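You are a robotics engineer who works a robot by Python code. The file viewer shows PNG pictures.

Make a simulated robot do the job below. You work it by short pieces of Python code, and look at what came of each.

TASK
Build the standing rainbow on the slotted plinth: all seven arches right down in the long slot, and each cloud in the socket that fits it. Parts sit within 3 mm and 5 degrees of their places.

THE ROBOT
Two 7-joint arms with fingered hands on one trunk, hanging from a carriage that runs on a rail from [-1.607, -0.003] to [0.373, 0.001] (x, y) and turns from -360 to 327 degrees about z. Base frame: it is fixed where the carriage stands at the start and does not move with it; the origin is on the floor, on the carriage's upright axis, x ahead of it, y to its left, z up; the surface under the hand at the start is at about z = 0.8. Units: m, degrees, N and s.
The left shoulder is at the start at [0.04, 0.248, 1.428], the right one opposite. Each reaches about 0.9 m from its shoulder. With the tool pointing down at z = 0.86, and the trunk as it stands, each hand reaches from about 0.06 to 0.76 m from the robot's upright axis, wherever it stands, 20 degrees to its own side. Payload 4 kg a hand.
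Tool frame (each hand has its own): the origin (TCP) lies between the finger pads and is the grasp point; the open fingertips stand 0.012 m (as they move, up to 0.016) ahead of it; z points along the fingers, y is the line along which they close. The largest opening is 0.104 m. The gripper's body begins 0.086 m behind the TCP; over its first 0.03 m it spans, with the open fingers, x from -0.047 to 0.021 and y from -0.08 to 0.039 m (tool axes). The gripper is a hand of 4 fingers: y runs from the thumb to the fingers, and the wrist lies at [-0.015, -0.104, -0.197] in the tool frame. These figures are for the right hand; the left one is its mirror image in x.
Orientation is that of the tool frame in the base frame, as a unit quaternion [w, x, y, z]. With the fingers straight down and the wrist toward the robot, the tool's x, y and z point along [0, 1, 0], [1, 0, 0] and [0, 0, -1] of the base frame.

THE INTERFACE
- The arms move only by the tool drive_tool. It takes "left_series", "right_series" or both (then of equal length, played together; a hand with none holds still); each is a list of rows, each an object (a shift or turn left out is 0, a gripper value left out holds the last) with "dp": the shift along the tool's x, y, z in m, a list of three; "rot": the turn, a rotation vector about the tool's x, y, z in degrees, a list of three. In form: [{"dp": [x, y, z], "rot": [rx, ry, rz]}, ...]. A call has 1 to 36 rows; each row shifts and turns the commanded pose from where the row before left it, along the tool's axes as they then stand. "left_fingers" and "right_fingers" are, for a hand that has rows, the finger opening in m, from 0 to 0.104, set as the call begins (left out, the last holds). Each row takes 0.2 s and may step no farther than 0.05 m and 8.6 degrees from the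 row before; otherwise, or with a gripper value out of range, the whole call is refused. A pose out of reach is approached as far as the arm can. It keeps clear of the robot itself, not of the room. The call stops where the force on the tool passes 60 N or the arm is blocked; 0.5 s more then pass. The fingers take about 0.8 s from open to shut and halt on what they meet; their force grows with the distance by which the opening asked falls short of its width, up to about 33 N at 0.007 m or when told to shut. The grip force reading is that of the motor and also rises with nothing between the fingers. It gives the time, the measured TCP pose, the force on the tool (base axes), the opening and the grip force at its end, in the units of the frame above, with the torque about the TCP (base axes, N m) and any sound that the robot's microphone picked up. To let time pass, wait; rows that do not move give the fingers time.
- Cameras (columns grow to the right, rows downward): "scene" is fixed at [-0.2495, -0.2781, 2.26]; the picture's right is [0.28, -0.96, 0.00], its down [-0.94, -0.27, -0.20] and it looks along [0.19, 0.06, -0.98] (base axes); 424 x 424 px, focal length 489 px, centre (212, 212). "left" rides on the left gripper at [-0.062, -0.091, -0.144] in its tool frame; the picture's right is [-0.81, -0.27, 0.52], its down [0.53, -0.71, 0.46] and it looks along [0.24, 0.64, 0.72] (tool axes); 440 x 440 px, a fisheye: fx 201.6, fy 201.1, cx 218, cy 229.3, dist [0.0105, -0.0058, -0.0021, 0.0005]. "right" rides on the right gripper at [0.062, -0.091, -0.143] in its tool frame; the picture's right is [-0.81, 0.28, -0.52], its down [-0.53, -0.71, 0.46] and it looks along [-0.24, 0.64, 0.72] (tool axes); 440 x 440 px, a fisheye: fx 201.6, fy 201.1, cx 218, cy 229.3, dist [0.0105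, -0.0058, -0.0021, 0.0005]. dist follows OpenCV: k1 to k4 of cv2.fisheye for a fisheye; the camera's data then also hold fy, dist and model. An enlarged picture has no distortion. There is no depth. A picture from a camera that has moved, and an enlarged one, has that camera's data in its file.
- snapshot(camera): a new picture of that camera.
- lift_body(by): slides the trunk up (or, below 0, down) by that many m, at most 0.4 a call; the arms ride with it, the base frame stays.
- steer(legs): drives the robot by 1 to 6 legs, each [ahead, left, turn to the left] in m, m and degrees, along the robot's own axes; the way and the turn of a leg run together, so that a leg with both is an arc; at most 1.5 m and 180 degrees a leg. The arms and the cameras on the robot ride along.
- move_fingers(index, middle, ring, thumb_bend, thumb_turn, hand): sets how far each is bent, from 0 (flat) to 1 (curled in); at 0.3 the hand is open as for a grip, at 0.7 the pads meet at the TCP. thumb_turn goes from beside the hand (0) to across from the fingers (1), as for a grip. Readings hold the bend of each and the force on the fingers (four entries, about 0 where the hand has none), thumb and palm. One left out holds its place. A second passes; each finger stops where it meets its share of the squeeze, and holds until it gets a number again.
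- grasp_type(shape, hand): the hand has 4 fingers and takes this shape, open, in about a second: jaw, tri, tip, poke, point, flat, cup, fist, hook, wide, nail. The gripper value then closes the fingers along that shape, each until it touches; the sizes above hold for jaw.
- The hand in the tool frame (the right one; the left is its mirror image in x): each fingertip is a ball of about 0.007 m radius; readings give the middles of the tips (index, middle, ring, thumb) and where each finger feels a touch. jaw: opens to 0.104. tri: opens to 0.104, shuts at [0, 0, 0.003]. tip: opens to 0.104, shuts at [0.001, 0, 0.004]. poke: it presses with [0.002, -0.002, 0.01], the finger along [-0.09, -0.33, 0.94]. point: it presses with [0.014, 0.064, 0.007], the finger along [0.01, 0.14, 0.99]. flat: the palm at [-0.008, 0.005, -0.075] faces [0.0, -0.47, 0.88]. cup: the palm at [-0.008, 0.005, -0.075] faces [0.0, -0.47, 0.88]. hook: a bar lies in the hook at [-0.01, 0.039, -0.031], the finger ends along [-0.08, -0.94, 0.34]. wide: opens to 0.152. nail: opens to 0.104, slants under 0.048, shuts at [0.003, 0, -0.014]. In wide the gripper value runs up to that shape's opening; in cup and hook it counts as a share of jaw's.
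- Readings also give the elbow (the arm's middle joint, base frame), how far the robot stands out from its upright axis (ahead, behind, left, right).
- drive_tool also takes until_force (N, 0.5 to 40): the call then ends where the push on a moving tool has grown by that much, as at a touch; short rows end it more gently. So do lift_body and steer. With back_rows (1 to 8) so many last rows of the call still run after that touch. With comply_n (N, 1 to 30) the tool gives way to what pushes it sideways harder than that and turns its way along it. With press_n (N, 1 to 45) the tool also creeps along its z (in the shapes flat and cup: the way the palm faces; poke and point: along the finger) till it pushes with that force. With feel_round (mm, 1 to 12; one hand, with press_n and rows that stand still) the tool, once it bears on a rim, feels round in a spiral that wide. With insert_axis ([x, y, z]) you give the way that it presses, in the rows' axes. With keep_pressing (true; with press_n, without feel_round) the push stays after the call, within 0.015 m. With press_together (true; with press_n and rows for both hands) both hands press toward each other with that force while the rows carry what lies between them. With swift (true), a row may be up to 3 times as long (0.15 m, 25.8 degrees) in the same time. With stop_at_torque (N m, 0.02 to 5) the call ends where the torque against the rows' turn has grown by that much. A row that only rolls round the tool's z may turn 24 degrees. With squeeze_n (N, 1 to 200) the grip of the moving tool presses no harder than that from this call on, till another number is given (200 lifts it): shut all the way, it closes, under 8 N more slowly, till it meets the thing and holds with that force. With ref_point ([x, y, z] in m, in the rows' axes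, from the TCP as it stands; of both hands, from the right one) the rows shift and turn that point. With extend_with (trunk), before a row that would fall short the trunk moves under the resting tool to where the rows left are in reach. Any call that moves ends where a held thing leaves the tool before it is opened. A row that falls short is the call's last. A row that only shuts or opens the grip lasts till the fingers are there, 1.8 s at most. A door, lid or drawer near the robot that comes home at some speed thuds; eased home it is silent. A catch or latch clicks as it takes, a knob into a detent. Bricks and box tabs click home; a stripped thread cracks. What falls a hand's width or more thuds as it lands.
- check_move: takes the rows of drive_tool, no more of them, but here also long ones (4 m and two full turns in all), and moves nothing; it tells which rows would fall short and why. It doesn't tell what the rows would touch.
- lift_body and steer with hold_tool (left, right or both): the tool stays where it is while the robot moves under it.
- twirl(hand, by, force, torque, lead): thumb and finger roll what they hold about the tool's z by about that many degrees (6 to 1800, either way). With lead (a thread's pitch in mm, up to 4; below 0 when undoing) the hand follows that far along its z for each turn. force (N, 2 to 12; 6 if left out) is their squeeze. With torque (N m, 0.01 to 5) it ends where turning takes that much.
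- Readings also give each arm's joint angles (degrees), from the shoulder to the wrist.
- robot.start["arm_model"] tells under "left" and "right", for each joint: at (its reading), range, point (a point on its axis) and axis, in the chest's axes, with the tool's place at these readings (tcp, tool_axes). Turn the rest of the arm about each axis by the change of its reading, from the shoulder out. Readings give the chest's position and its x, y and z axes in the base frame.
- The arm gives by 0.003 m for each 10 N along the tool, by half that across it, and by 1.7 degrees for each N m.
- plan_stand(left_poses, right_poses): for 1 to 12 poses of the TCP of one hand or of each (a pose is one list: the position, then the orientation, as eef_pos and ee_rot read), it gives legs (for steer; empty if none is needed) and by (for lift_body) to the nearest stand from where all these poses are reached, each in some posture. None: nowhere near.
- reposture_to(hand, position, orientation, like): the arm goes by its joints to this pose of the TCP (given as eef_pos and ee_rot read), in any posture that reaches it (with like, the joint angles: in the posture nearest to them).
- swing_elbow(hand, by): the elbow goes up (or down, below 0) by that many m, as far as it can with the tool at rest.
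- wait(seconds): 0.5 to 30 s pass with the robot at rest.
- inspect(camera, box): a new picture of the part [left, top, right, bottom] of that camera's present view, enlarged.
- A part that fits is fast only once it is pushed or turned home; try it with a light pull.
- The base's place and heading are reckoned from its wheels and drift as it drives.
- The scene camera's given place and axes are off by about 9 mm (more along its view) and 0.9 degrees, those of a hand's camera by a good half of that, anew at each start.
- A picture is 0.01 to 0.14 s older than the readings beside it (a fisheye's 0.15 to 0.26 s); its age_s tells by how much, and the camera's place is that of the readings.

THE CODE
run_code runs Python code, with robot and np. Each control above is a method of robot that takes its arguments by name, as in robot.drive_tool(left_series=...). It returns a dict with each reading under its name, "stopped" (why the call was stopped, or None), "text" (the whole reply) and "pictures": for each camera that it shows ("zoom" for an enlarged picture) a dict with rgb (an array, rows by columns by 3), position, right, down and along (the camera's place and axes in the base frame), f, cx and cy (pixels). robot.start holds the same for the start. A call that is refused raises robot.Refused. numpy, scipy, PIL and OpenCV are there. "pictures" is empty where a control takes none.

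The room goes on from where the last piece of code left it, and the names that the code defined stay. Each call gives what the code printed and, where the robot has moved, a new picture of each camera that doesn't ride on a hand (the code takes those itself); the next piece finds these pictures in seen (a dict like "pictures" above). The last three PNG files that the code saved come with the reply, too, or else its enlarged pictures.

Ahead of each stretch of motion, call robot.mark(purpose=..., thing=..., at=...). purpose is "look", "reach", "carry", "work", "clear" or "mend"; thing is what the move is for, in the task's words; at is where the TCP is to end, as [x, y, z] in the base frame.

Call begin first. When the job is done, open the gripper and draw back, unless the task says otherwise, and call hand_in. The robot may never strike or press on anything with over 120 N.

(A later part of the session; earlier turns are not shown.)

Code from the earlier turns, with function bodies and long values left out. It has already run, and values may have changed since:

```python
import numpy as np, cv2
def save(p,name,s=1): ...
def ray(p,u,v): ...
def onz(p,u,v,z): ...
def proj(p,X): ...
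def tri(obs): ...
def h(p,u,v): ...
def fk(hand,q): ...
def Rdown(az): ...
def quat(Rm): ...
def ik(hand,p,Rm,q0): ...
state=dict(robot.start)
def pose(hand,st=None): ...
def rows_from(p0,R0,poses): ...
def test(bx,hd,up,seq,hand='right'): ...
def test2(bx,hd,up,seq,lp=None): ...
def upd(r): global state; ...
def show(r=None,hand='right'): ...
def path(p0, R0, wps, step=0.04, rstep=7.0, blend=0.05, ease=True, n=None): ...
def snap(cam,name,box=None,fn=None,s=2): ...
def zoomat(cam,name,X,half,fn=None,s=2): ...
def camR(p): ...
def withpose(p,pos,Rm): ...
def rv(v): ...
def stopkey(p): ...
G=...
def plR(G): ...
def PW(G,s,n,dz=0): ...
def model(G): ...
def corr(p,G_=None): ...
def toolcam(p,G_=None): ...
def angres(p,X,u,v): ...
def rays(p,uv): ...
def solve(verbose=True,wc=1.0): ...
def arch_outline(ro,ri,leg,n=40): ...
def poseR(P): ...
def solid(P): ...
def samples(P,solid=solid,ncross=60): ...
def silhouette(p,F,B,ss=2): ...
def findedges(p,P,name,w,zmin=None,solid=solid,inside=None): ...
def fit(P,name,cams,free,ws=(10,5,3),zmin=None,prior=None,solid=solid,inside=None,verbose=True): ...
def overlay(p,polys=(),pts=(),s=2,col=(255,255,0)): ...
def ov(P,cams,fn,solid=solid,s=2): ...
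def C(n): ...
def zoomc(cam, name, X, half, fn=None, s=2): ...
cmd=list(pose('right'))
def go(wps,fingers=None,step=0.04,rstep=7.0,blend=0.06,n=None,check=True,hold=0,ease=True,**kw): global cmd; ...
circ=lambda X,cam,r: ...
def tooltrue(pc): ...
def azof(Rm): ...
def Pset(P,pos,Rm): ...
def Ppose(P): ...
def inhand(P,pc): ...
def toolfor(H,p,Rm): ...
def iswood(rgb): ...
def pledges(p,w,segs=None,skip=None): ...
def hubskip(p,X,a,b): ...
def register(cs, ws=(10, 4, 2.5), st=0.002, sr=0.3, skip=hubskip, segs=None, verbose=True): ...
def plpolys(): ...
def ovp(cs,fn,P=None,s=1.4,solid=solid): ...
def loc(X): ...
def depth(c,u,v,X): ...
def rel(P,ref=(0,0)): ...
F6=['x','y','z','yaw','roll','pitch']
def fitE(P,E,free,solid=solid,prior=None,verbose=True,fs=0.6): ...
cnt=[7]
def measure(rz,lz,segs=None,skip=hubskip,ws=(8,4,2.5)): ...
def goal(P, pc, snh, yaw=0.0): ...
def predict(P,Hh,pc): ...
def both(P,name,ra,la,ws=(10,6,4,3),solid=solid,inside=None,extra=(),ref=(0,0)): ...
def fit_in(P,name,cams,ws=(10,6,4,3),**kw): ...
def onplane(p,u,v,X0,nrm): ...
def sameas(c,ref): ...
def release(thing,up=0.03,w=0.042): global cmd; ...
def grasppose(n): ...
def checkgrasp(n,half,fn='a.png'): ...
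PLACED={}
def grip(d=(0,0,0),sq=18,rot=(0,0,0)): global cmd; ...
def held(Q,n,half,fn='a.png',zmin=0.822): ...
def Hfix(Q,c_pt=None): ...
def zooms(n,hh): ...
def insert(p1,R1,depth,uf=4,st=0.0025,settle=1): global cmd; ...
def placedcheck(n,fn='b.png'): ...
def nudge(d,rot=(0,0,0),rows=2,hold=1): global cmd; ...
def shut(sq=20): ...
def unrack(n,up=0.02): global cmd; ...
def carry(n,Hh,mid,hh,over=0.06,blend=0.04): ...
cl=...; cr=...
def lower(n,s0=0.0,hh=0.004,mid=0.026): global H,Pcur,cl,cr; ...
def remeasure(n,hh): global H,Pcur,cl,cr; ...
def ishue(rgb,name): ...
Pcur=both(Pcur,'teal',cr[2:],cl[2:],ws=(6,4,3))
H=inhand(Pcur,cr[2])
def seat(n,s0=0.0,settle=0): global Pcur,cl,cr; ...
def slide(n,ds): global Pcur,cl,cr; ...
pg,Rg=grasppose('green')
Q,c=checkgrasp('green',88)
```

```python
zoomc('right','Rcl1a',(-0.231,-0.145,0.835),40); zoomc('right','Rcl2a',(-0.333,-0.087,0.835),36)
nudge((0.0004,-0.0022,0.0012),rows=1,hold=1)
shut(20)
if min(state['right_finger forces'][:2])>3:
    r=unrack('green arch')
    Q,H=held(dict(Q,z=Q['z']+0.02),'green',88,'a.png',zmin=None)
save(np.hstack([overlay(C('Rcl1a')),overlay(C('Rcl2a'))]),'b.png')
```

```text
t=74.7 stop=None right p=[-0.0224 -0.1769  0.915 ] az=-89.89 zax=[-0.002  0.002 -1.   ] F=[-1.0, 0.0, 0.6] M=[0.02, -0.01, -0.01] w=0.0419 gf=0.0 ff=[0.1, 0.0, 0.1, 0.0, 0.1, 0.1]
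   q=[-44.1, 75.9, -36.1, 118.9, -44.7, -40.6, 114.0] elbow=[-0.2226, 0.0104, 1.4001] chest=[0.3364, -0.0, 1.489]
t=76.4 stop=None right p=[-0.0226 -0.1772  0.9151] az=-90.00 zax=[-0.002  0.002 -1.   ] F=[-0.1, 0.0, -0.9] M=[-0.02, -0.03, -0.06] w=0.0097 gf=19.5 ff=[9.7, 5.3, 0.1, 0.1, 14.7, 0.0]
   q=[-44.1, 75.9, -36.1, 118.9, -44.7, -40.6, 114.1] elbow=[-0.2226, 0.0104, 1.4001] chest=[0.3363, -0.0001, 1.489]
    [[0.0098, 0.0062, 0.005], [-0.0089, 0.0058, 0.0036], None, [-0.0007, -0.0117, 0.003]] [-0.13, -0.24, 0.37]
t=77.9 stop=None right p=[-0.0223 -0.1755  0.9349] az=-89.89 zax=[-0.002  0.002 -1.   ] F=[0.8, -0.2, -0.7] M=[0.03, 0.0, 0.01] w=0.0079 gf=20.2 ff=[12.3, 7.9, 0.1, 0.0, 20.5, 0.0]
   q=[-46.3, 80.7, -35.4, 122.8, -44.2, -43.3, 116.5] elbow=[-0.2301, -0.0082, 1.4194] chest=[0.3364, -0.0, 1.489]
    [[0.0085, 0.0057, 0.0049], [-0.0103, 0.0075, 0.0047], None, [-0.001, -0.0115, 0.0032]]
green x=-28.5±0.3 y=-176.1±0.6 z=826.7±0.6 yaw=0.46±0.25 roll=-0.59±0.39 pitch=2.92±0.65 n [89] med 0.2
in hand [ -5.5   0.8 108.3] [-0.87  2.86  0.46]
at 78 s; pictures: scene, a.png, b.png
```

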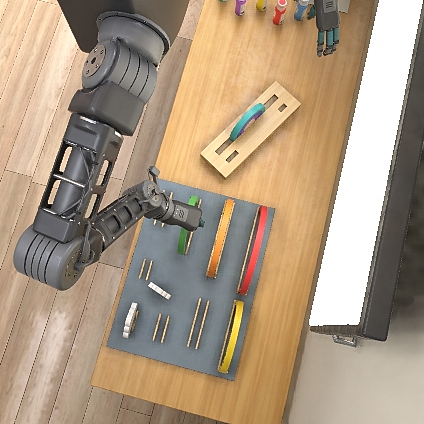

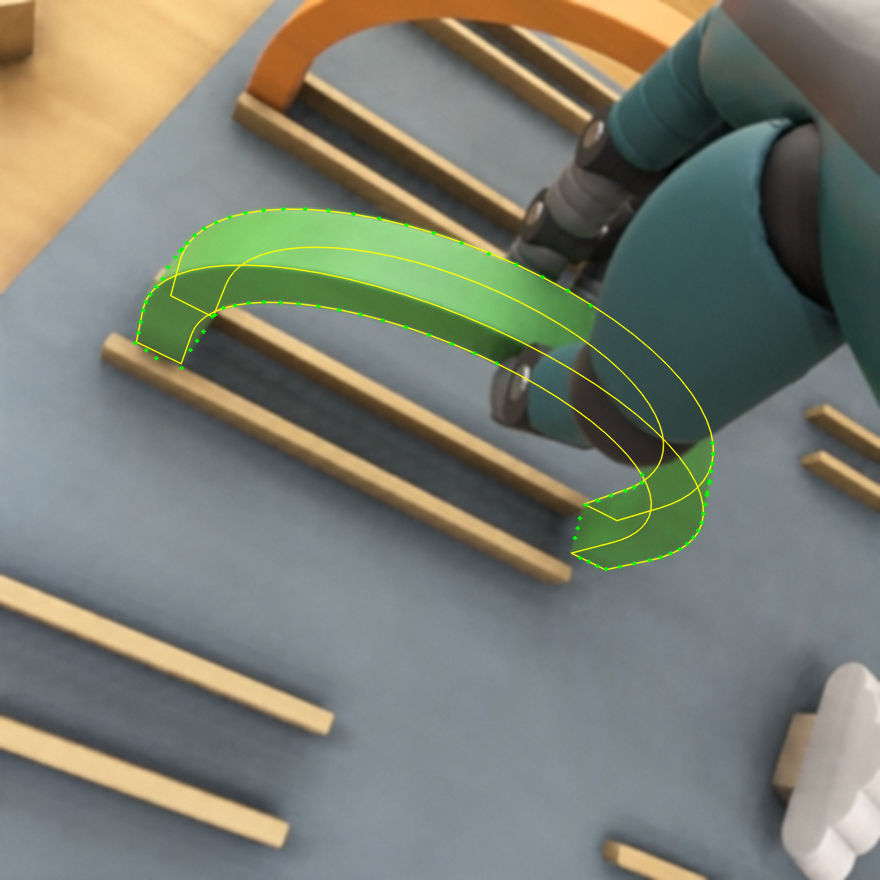

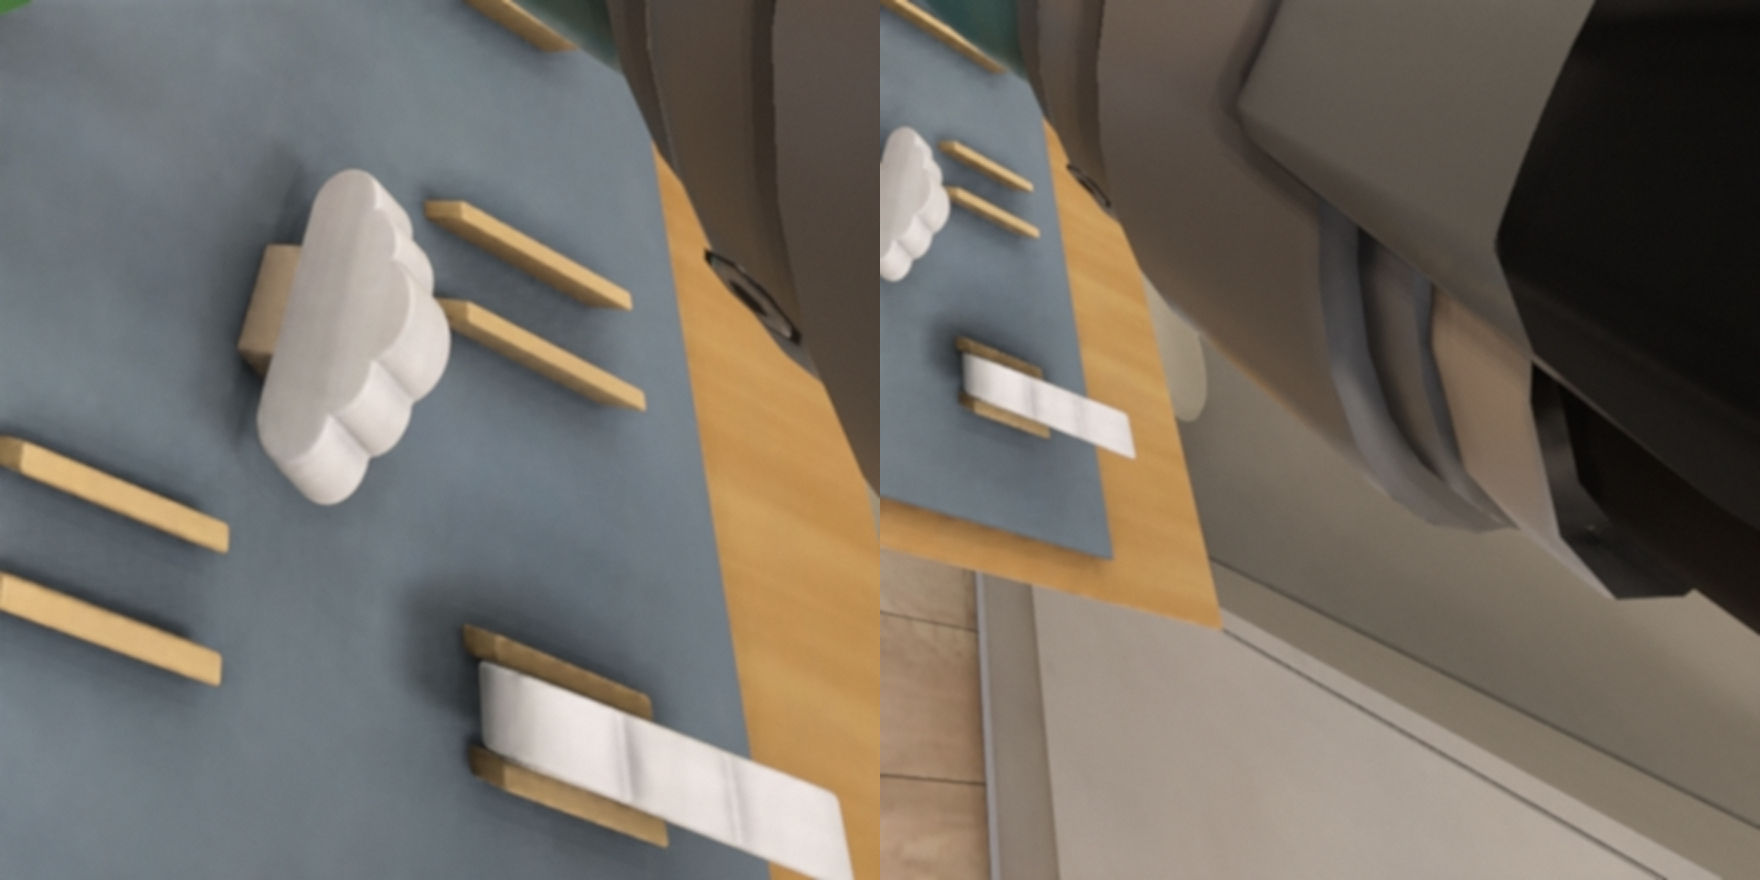

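```python
c=C(f'R{cnt[0]}h'); Q=fit(dict(Q,pitch=Q['pitch']+0.02),'green',[c],F6,ws=(8,6,4,3,3)); H=inhand(Q,c); print(H[0])
BIASP=np.array([-0.0005,0.0003,0.0])
r=carry('green',H,[((-0.015,-0.185,1.0),Rdown(-90)),((0.12,-0.235,1.05),Rdown(-102))],0.046)
if r:
    cr,cl=measure(*zooms('green',0.046))
    Pcur=both(predict(Q,H,cr[2]),'green',cr[2:],cl[2:],ws=(12,8,4,3)); print(inhand(Pcur,cr[2])[0])
    Pk=fit(Pcur,'green',cr[2:]+cl[2:],F6+['ro','ri','leg','th'],ws=(3,3)); rel(Pk)
    ovp([cr[2],cl[2]],'a.png',Pcur,2)
```

```text
green x=-28.5±0.3 y=-176.1±0.6 z=826.7±0.5 yaw=0.47±0.25 roll=-0.58±0.41 pitch=2.93±0.68 n [90] med 0.21
[-0.0055  0.0008  0.1083]
NOT MOVED: right hand would fall short: row 6, 7 (row 6: joint 4 at its end (1 is at the shoulder); short by 0.019 m and 1.0 degrees; another posture of the arm reaches the last pose; with extend_with the robot looks for a place from which the rows are in reach)
right fingertips at the last pose, as now bent (base frame): [[0.329, -0.281, 0.982], [0.313, -0.273, 0.982], [0.303, -0.252, 1.05], [0.334, -0.254, 0.984]]
at 78 s; pictures: scene
```

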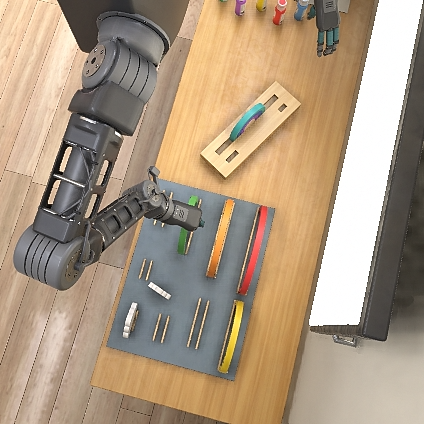

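```python
r=carry('green',H,[((-0.012,-0.18,0.965),Rdown(-90)),((0.12,-0.215,0.99),Rdown(-100)),((0.23,-0.245,1.045),Rdown(-112))],0.046)
if r:
    cr,cl=measure(*zooms('green',0.046))
    Pcur=both(predict(Q,H,cr[2]),'green',cr[2:],cl[2:],ws=(12,8,4,3)); print(inhand(Pcur,cr[2])[0])
    Pk=fit(Pcur,'green',cr[2:]+cl[2:],F6+['ro','ri','leg','th'],ws=(3,3)); rel(Pk)
    ovp([cr[2],cl[2]],'a.png',Pcur,2)
```

```text
t=81.6 stop=None right p=[ 0.3266 -0.2681  0.9871] az=-120.60 zax=[ 0.0542 -0.0065 -0.9985] F=[0.3, 0.5, -1.1] M=[0.04, -0.01, 0.02] w=0.0078 gf=20.0 ff=[17.9, 9.8, 0.1, 0.0, 21.5, 0.0]
   q=[-16.1, 7.9, -55.3, 112.8, -44.3, -90.4, 83.1] elbow=[0.065, 0.032, 1.1708] chest=[0.3364, -0.0001, 1.4892]
   rows 16 read-cmd mm [-1.2  0.5  1.1] tips [[0.0024, 0.0091, 0.0041], [-0.0092, 0.0098, 0.004], [-0.0255, -0.0026, -0.0662], [-0.0016, -0.017, 0.0023]]
    ['right_touch: [[0.0011, 0.007, 0.0044], [-0.007, 0.0072, 0.0031], -, [-0.0013, -0.0118, 0.0026]]']
reg right [-0.9 -0.3  0.1] [ 0.   -0.    0.02] n 904 med 0.1
reg left [-1.2 -1.5  1. ] [-0.06 -0.02  0.01] n 713 med 0.11
R  s,n,h=[-1.4   6.28 46.9 ] yaw,roll,pitch=[-3.5   6.36  0.2 ] feet -:[-1.26 11.03 47.17] +:[-1.55  1.52 46.63]
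L  s,n,h=[-1.9   0.04 45.92] yaw,roll,pitch=[-10.52   0.54   0.49] feet -:[-0.58 14.36 46.58] +:[ -3.22 -14.28  45.25]
 n [40, 11, 14, 93, 35] med 0.36 p90 4.54
green x=325.8±0.2 y=-266.4±0.1 z=877.4±0.2 yaw=-40.55±0.08 roll=0.47±0.17 pitch=0.57±0.22 n [99, 37, 41, 95, 36] med 0.34
J  s,n,h=[-2.16  0.04 45.77] yaw,roll,pitch=[-10.62   0.47   0.57] feet -:[-0.82 14.49 46.55] +:[ -3.51 -14.41  44.99]
[-0.0066 -0.0003  0.1087]
green x=325.7±0.2 y=-266.4±0.1 z=877.1±0.5 yaw=-40.49±0.09 roll=0.51±0.22 pitch=0.40±0.27 ro=85.9±0.2 ri=71.4±0.2 leg=27.2±0.7 th=16.9±0.3 n [99, 36, 41, 94, 36] med 0.27
  s,n,h=[-2.26 -0.06 45.49] yaw,roll,pitch=[-10.55   0.51   0.4 ] feet -:[-0.93 14.35 46.03] +:[ -3.59 -14.47  44.94]
at 82 s; pictures: scene, a.png
```

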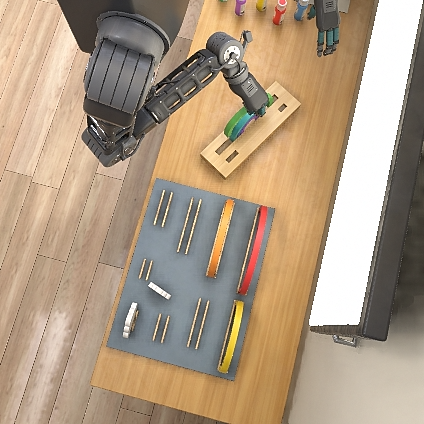

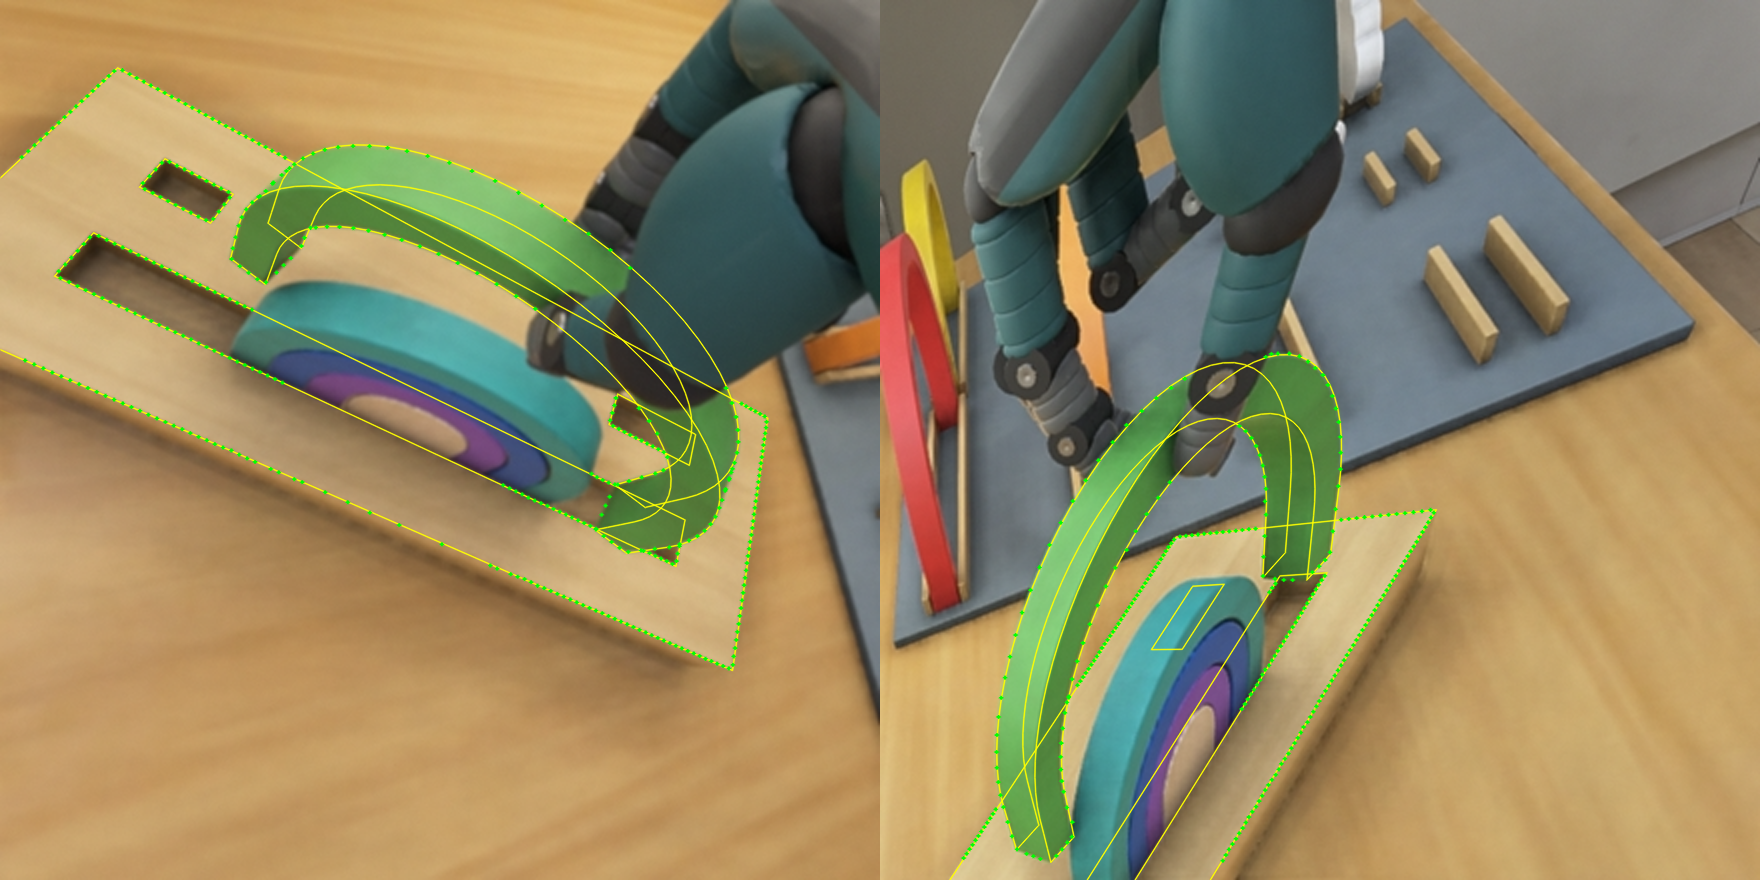

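```python
H=inhand(Pcur,cr[2]); p1,R1=goal(Pcur,cr[2],(-0.0006,0,0.005))
go([(p1+[0,0,0.032],R1),(p1,R1)],step=0.012,rstep=3.5,blend=0.004,hold=2)
remeasure('green',0.005)
```

```text
t=84.0 stop=None right p=[ 0.3275 -0.2677  0.9457] az=-109.91 zax=[ 0.0531 -0.0093 -0.9985] F=[-0.6, 0.3, -0.4] M=[0.0, 0.03, 0.0] w=0.0067 gf=19.8 ff=[13.3, 7.2, 0.0, 0.0, 20.6, 0.0]
   q=[-14.2, 12.8, -56.8, 108.6, -40.4, -80.3, 81.6] elbow=[0.0433, 0.0227, 1.1737] chest=[0.3364, -0.0, 1.4893]
   rows 10 read-cmd mm [-1.6  0.4  0.4] tips [[0.0089, 0.0102, 0.005], [-0.0087, 0.0098, 0.0033], [-0.0255, -0.0026, -0.0662], [-0.0016, -0.017, 0.0023]]
    ['right_touch: [[0.0094, 0.0066, 0.0041], [-0.0086, 0.0065, 0.0039], -, [-0.0006, -0.0121, 0.004]]']
reg right [-1.2  0.1 -0.1] [-0.03 -0.05  0.  ] n 909 med 0.11
reg left [-1.  -1.6  0.6] [-0.08  0.03 -0.  ] n 768 med 0.12
R  s,n,h=[-2.23  1.08  4.98] yaw,roll,pitch=[ 7.25  0.31 -1.03] feet -:[-1.6  -8.82  3.57] +:[-2.87 10.97  6.39]
L  s,n,h=[-2.14  7.23  5.93] yaw,roll,pitch=[10.83  4.07  0.58] feet -:[-0.73 -7.57  6.73] +:[-3.56 22.03  5.13]
 n [50, 8, 16, 71, 38] med 0.32 p90 3.12
green x=327.3±0.3 y=-259.9±0.2 z=836.2±0.3 yaw=-19.31±0.09 roll=4.01±0.17 pitch=0.84±0.68 n [88, 32, 32, 71, 38] med 0.34
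J  s,n,h=[-4.14  6.44  4.58] yaw,roll,pitch=[10.63  4.01  0.84] feet -:[-2.78 -8.1   5.73] +:[-5.51 20.99  3.44]
[-0.0087 -0.008   0.1089]
at 84 s; pictures: scene, a.png
```

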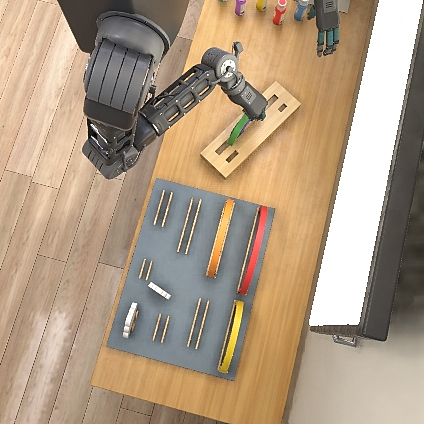

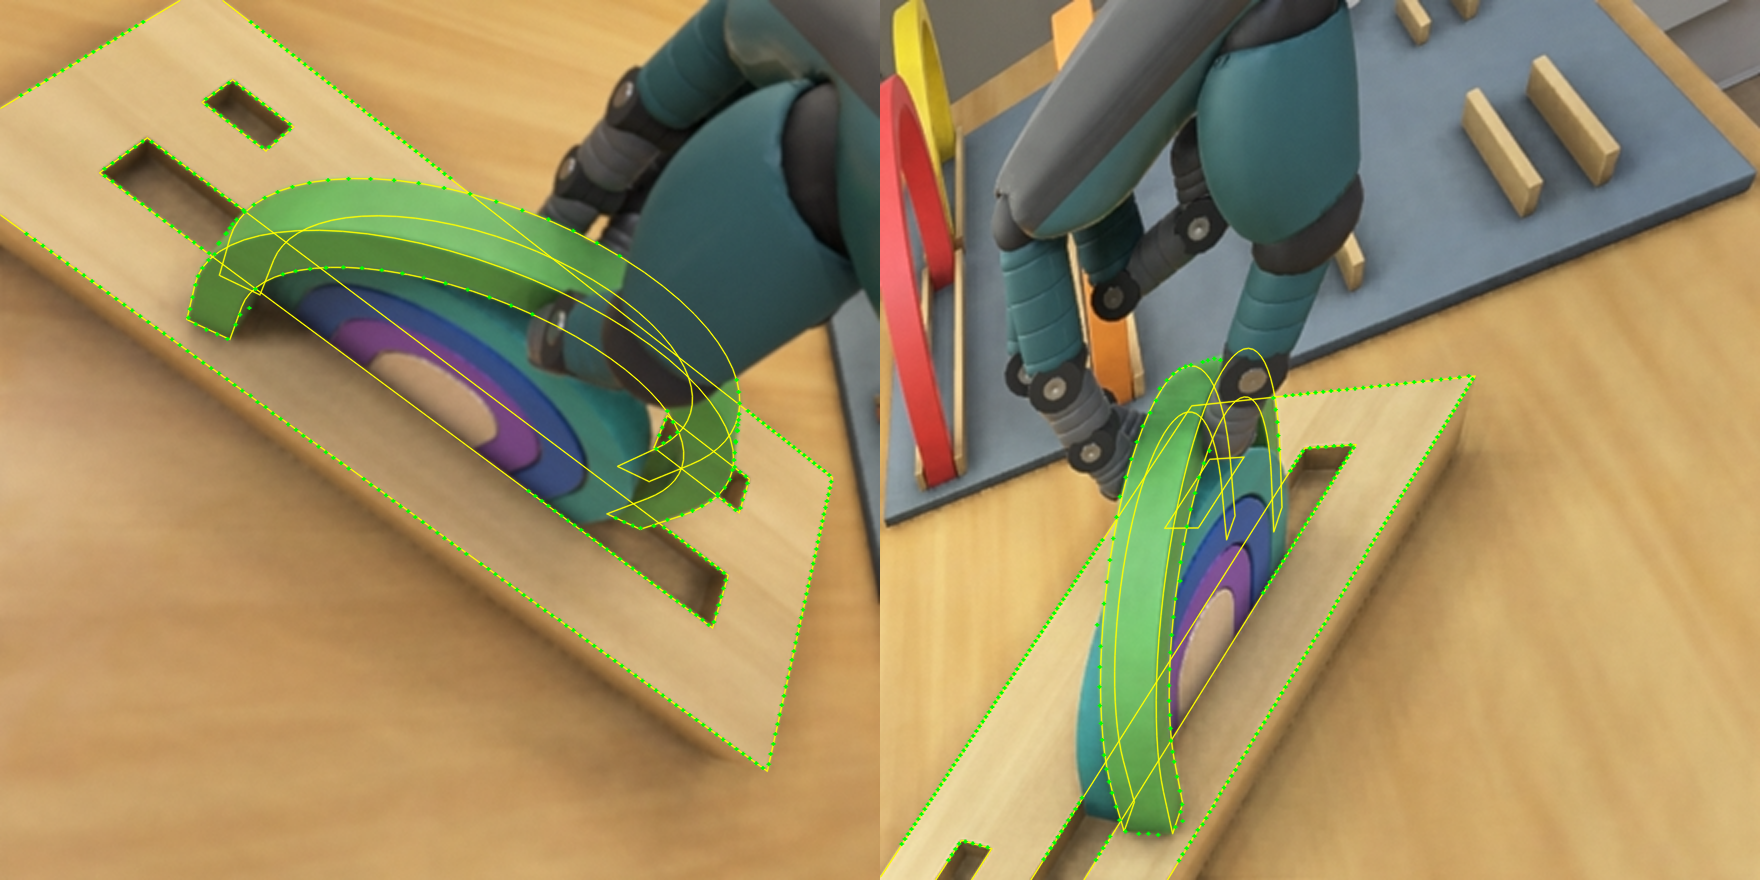

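```python
robot.mark(purpose='mend',thing='green arch',at=[float(v) for v in PW(G,0,0,0.097)])
H=inhand(Pcur,cr[2]); p1,R1=goal(Pcur,cr[2],(-0.0004,0,0.036))
go([(cmd[0]+plR(G)@np.array([0.003,0,0.026]),cmd[1]),(p1,R1)],step=0.012,rstep=3.0,blend=0.004,hold=3,fingers=0.0,squeeze_n=12)
cr,cl=measure(*zooms('green',0.036))
Pcur=both(predict(Pcur,H,cr[2]),'green',cr[2:],cl[2:],ws=(14,10,6,4,3)); H=inhand(Pcur,cr[2]); print(H[0])
ovp([cr[2],cl[2]],'a.png',Pcur,2)
```

```text
t=86.3 stop=None right p=[ 0.3294 -0.2692  0.9785] az=-120.32 zax=[ 0.0313 -0.0912 -0.9953] F=[0.5, -0.5, -0.3] M=[0.01, -0.01, -0.02] w=0.0079 gf=12.3 ff=[9.1, 3.0, 0.0, 0.0, 12.0, 0.1]
   q=[-16.5, 8.5, -57.4, 110.0, -49.7, -87.6, 87.6] elbow=[0.067, 0.0395, 1.1712] chest=[0.3363, -0.0, 1.4893]
   rows 11 read-cmd mm [-0.5 -1.4  1.4] tips [[0.0117, 0.0097, 0.0053], [-0.0089, 0.0114, 0.0044], [-0.0255, -0.0026, -0.0662], [0.0008, -0.0165, 0.0041]]
    ['right_touch: [[0.0105, 0.0066, 0.0047], [-0.0092, 0.0054, 0.0037], -, [0.0004, -0.0117, 0.0039]]']
reg right [-0.7  0.5  0.9] [0.4  0.03 0.11] n 932 med 0.1
reg left [-1.2 -1.5  0.9] [-0.06 -0.02  0.  ] n 686 med 0.11
R  s,n,h=[ 1.5  -0.42 36.15] yaw,roll,pitch=[ 0.51 -0.6   0.52] feet -:[ 1.5  -1.11 36.86] +:[ 1.49  0.27 35.44]
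L  s,n,h=[ 1.84 -0.33 35.64] yaw,roll,pitch=[ 0.25 -0.39 -0.21] feet -:[ 1.84 -0.68 35.35] +:[ 1.84  0.02 35.93]
 n [94, 43, 37, 81, 36] med 0.3 p90 0.99
green x=328.7±0.2 y=-268.8±0.1 z=867.7±0.3 yaw=-29.58±0.08 roll=-0.67±0.14 pitch=0.47±0.23 n [95, 41, 37, 83, 36] med 0.29
J  s,n,h=[ 1.49 -0.61 36.1 ] yaw,roll,pitch=[ 0.35 -0.67  0.47] feet -:[ 1.5  -1.09 36.75] +:[ 1.49 -0.13 35.46]
[-0.0071 -0.0062  0.1092]
at 86 s; pictures: scene, a.png
```

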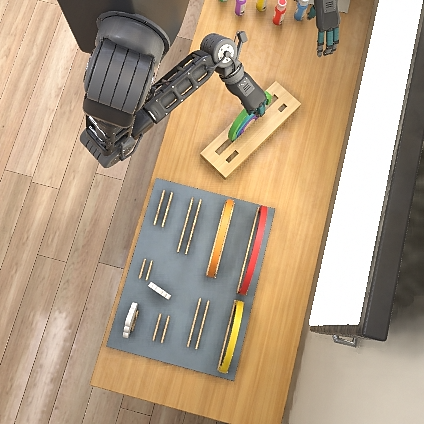

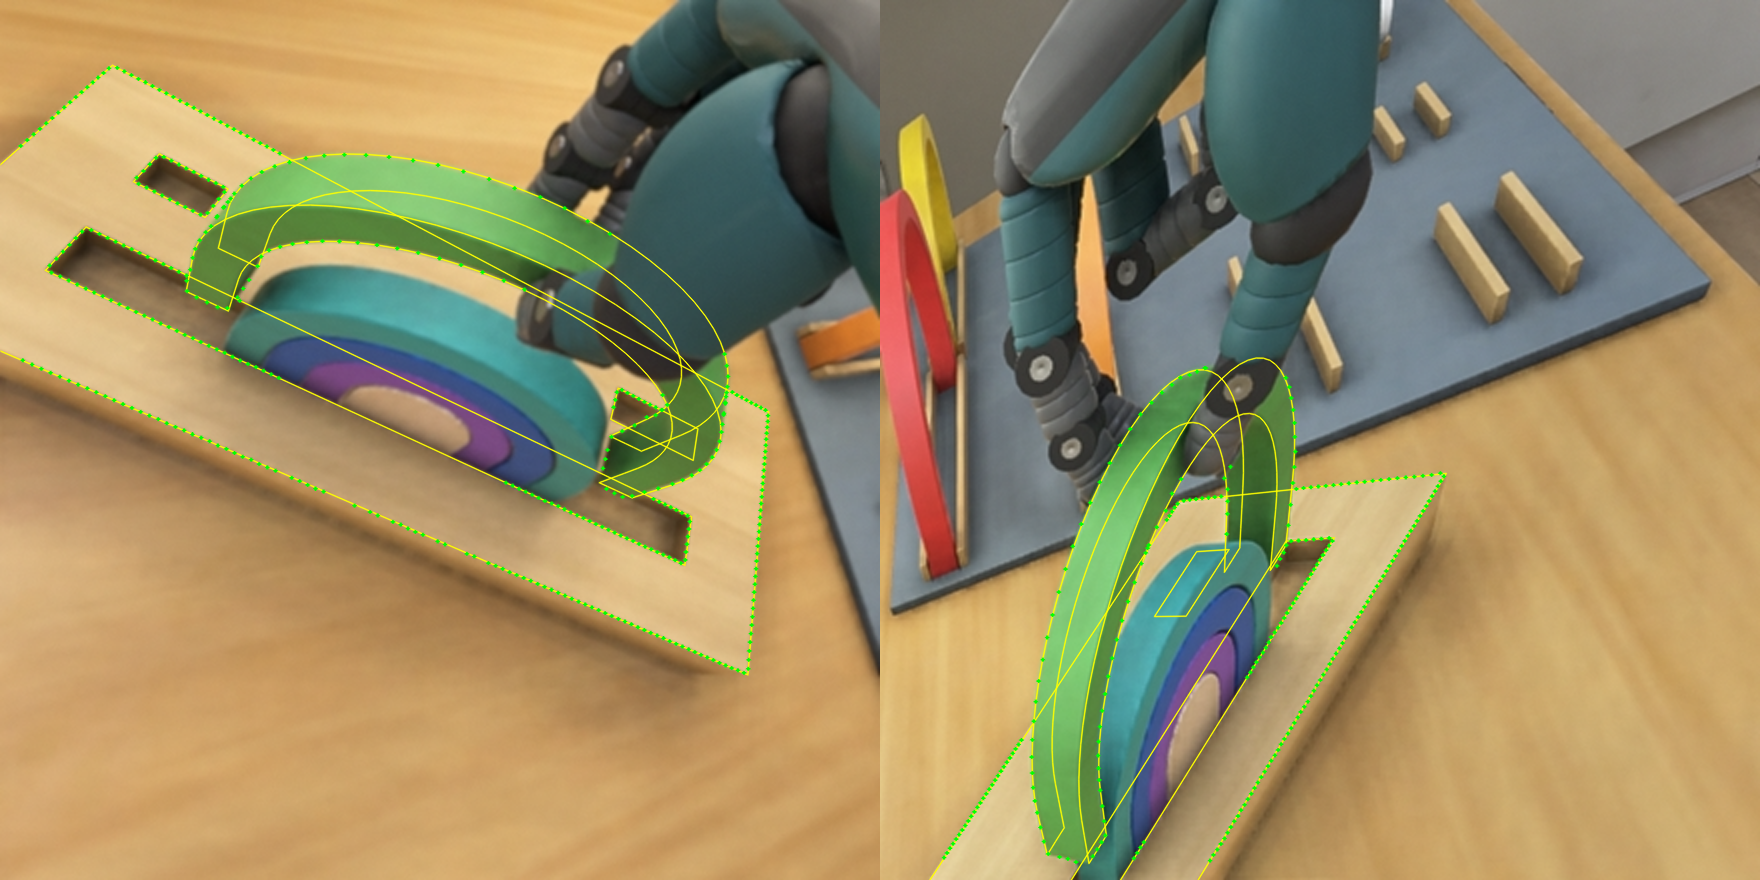

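```python
robot.mark(purpose='carry',thing='green arch',at=[float(v) for v in PW(G,0,0,0.097)])
lower('green',-0.0006,mid=0.024)
```

```text
t=87.8 stop=None right p=[ 0.3253 -0.2667  0.9453] az=-120.88 zax=[ 0.0442 -0.0805 -0.9958] F=[0.1, -0.3, -0.3] M=[0.03, 0.0, 0.02] w=0.0079 gf=12.0 ff=[8.9, 3.1, 0.0, 0.0, 12.0, 0.1]
   q=[-16.0, 9.3, -56.8, 105.5, -48.0, -84.2, 91.6] elbow=[0.06, 0.0329, 1.172] chest=[0.3364, -0.0001, 1.4888]
   rows 7 read-cmd mm [-1.7  0.2  0.3] tips [[0.0117, 0.0097, 0.0053], [-0.0089, 0.0114, 0.0044], [-0.0255, -0.0026, -0.0662], [0.0008, -0.0165, 0.0041]]
    ['right_touch: [[0.0103, 0.0065, 0.0052], [-0.0083, 0.0065, 0.0043], -, [0.0006, -0.0122, 0.004]]']
reg right [-1.3 -0.2  0.1] [-0.03 -0.13  0.02] n 927 med 0.11
reg left [-1.1 -1.5  0.7] [-0.09  0.02 -0.  ] n 732 med 0.12
R  s,n,h=[-0.33 -0.27  3.96] yaw,roll,pitch=[ 0.58  0.04 -0.89] feet -:[-0.32 -1.07  2.74] +:[-0.35  0.52  5.18]
L  s,n,h=[-0.57 -0.79  3.73] yaw,roll,pitch=[ 0.44  0.04 -0.41] feet -:[-0.57 -1.39  3.17] +:[-0.57 -0.18  4.29]
 n [87, 39, 30, 75, 38] med 0.34 p90 1.13
green x=326.8±0.3 y=-267.8±0.1 z=835.0±0.3 yaw=-29.58±0.08 roll=0.07±0.17 pitch=-0.55±0.42 n [87, 36, 29, 74, 38] med 0.3
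J  s,n,h=[-0.66 -0.73  3.34] yaw,roll,pitch=[ 0.36  0.07 -0.55] feet -:[-0.65 -1.22  2.58] +:[-0.66 -0.25  4.09]
[-0.0071 -0.0062  0.1094]
at 88 s; pictures: scene, a.png
```

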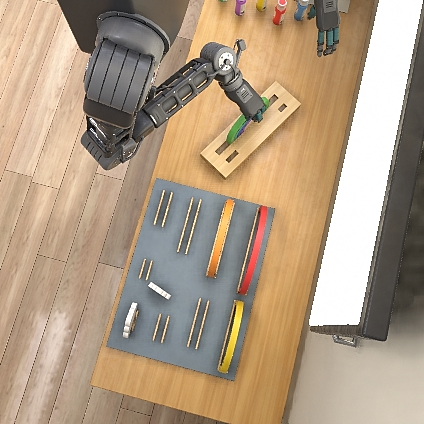

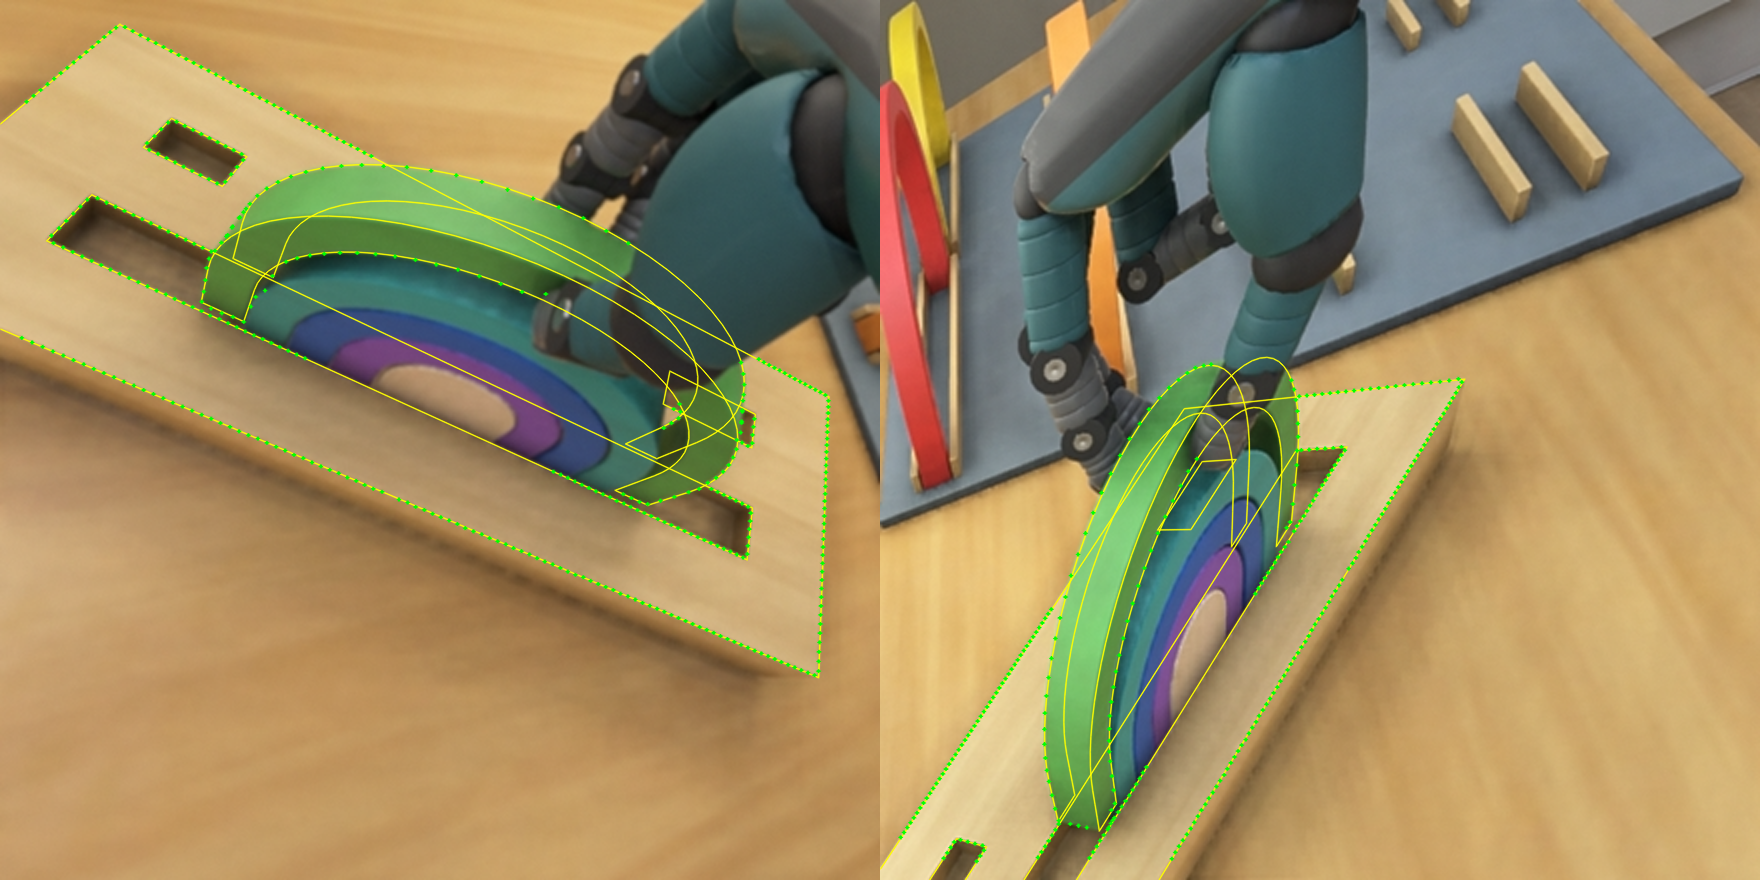

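```python
def dip(n,s0=-0.0006,hh=-0.002):
    global cmd
    l=loc(Ppose(Pcur)[0]); p0,R1=goal(Pcur,cr[2],(s0,0,l[2]-0.0005)); p1,R1=goal(Pcur,cr[2],(s0,0,hh))
    ps=[(p0,R1),(p0+(p1-p0)*0.33,R1),(p0+(p1-p0)*0.67,R1),(p1,R1),(p1,R1),(p1,R1)]
    r=upd(robot.drive_tool(right_series=rows_from(cmd[0],cmd[1],ps),until_force=4)); show(); cmd=list(pose('right')) if r['stopped'] else [p1,R1]
def incheck(n,hh):
    global Pcur,cr,cl
    cr,cl=measure(*zooms(n,hh))
    Pp=predict(Pcur,H,cr[2]); print('by hand',end=''); rel(Pp)
    Pcur=fit(Pp,n,cr[2:]+cl[2:],F6,ws=(8,5,3),zmin=G['pz']+0.002); rel(Pcur); ovp([cr[3],cr[4],cl[3]],'a.png',Pcur,1.4)
dip('green'); incheck('green',-0.002)
```

```text
t=89.4 stop=stopped in row 5 (right hand): the force on the tool changed by as much as was asked; the commanded pose now lies on the row's line, as far along as the tool got right p=[ 0.3281 -0.2664  0.9424] az=-121.35 zax=[ 0.0356 -0.0805 -0.9961] F=[0.3, 1.0, 1.7] M=[0.03, 0.01, -0.02] w=0.0068 gf=11.8 ff=[9.4, 2.8, 0.0, 0.0, 12.3, 0.0]
   q=[-15.9, 8.5, -56.9, 104.5, -48.8, -84.5, 92.1] elbow=[0.0641, 0.0344, 1.1717] chest=[0.3364, -0.0001, 1.4888]
reg right [-0.8 -0.2  1. ] [-0.04 -0.03  0.04] n 903 med 0.1
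reg left [-1.  -1.4  0.6] [-0.08  0.01  0.01] n 714 med 0.11
by hand  s,n,h=[ 0.41 -0.21  1.04] yaw,roll,pitch=[-0.18 -0.31 -0.22] feet -:[0.41 0.04 0.74] +:[ 0.41 -0.46  1.35]
green x=327.4±0.7 y=-267.3±0.3 z=832.8±0.3 yaw=-31.59±0.09 roll=-0.26±0.21 pitch=0.38±1.56 n [73, 31, 24, 66, 31] med 0.19
  s,n,h=[-0.39  0.05  1.17] yaw,roll,pitch=[-1.66 -0.26  0.38] feet -:[-0.35  2.32  1.69] +:[-0.42 -2.21  0.66]
at 89 s; pictures: scene, a.png
```

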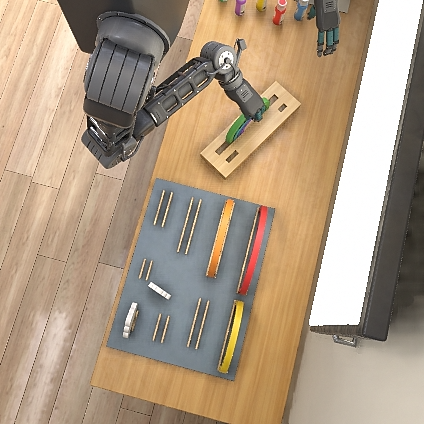

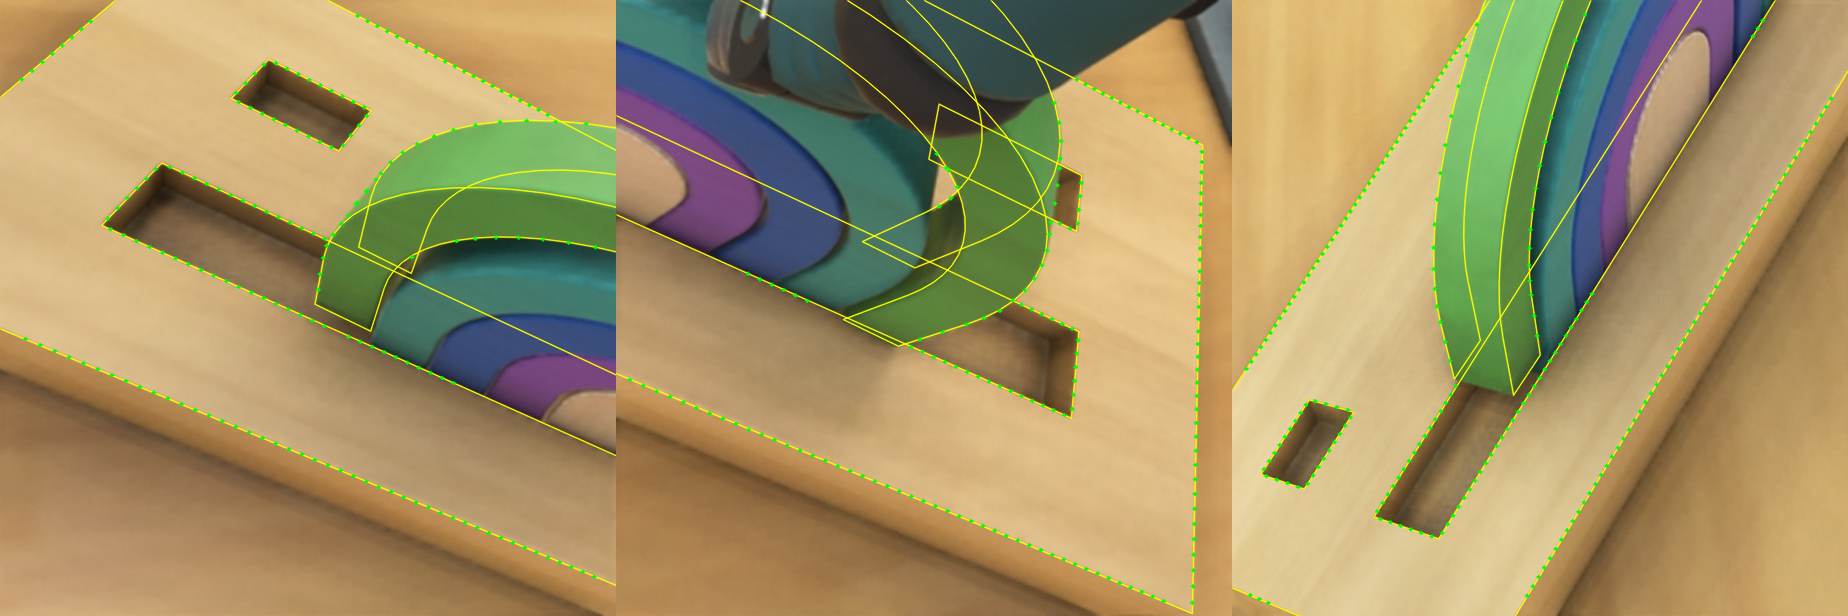

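```python
robot.mark(purpose='work',thing='green arch',at=[float(v) for v in PW(G,0,0,0.097)])
def twist(deg,n=8,hold=3,pn=1.5,d=(0,0,0)):
    global cmd
    ps=[(cmd[0]+plR(G)@np.array(d)*(i+1)/n,rv([0,0,np.radians(deg*(i+1)/n)])@cmd[1]) for i in range(n)]; ps+=[ps[-1]]*hold; z0=pose('right')[0][2]
    r=upd(robot.drive_tool(right_series=rows_from(cmd[0],cmd[1],ps),press_n=pn,insert_axis=(cmd[1].T@np.array([0,0,-1.])).tolist())); show(); cmd=list(pose('right'))
    print('   went down',round((z0-cmd[0][2])*1000,1),r.get('right_touch'),r['right_bend'],[l for l in r['text'].split('\n') if ':' not in l or any(w in l for w in('sound','heard','short','press'))]); return r
H=inhand(Pcur,cr[2])
r=twist(2.5); incheck('green',-0.005)
```

```text
t=91.9 stop=None right p=[ 0.3282 -0.2659  0.9419] az=-119.10 zax=[ 0.0391 -0.0803 -0.996 ] F=[-1.3, 0.7, 0.4] M=[0.08, 0.01, -0.07] w=0.0077 gf=12.2 ff=[9.9, 2.7, 0.0, 0.0, 13.0, 0.1]
   q=[-15.8, 9.6, -57.3, 105.0, -48.2, -83.3, 90.9] elbow=[0.0597, 0.0329, 1.1706] chest=[0.3364, -0.0, 1.4888]
   went down 0.5 [[0.0091, 0.0048, 0.0038], [-0.0095, 0.0057, 0.0038], None, [-0.0003, -0.0116, 0.0043]] [0.66, 0.66, 1.0, 0.64, 1.0] []
reg right [-0.1  0.8 -0.1] [-0.05 -0.05  0.01] n 913 med 0.12
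reg left [-1.  -1.6  0.5] [-0.08  0.05 -0.01] n 740 med 0.15
by hand  s,n,h=[-0.47  0.52  0.61] yaw,roll,pitch=[ 0.56 -0.22  0.35] feet -:[-0.47 -0.24  1.09] +:[-0.48  1.29  0.12]
green x=328.9±0.5 y=-264.4±0.1 z=832.5±0.3 yaw=-26.88±0.09 roll=1.13±0.23 pitch=0.52±0.83 n [79, 34, 22, 68, 33] med 0.21
  s,n,h=[-0.53  3.27  0.88] yaw,roll,pitch=[3.06 1.13 0.52] feet -:[-0.42 -0.93  1.6 ] +:[-0.65  7.47  0.16]
at 92 s; pictures: scene, a.png
```

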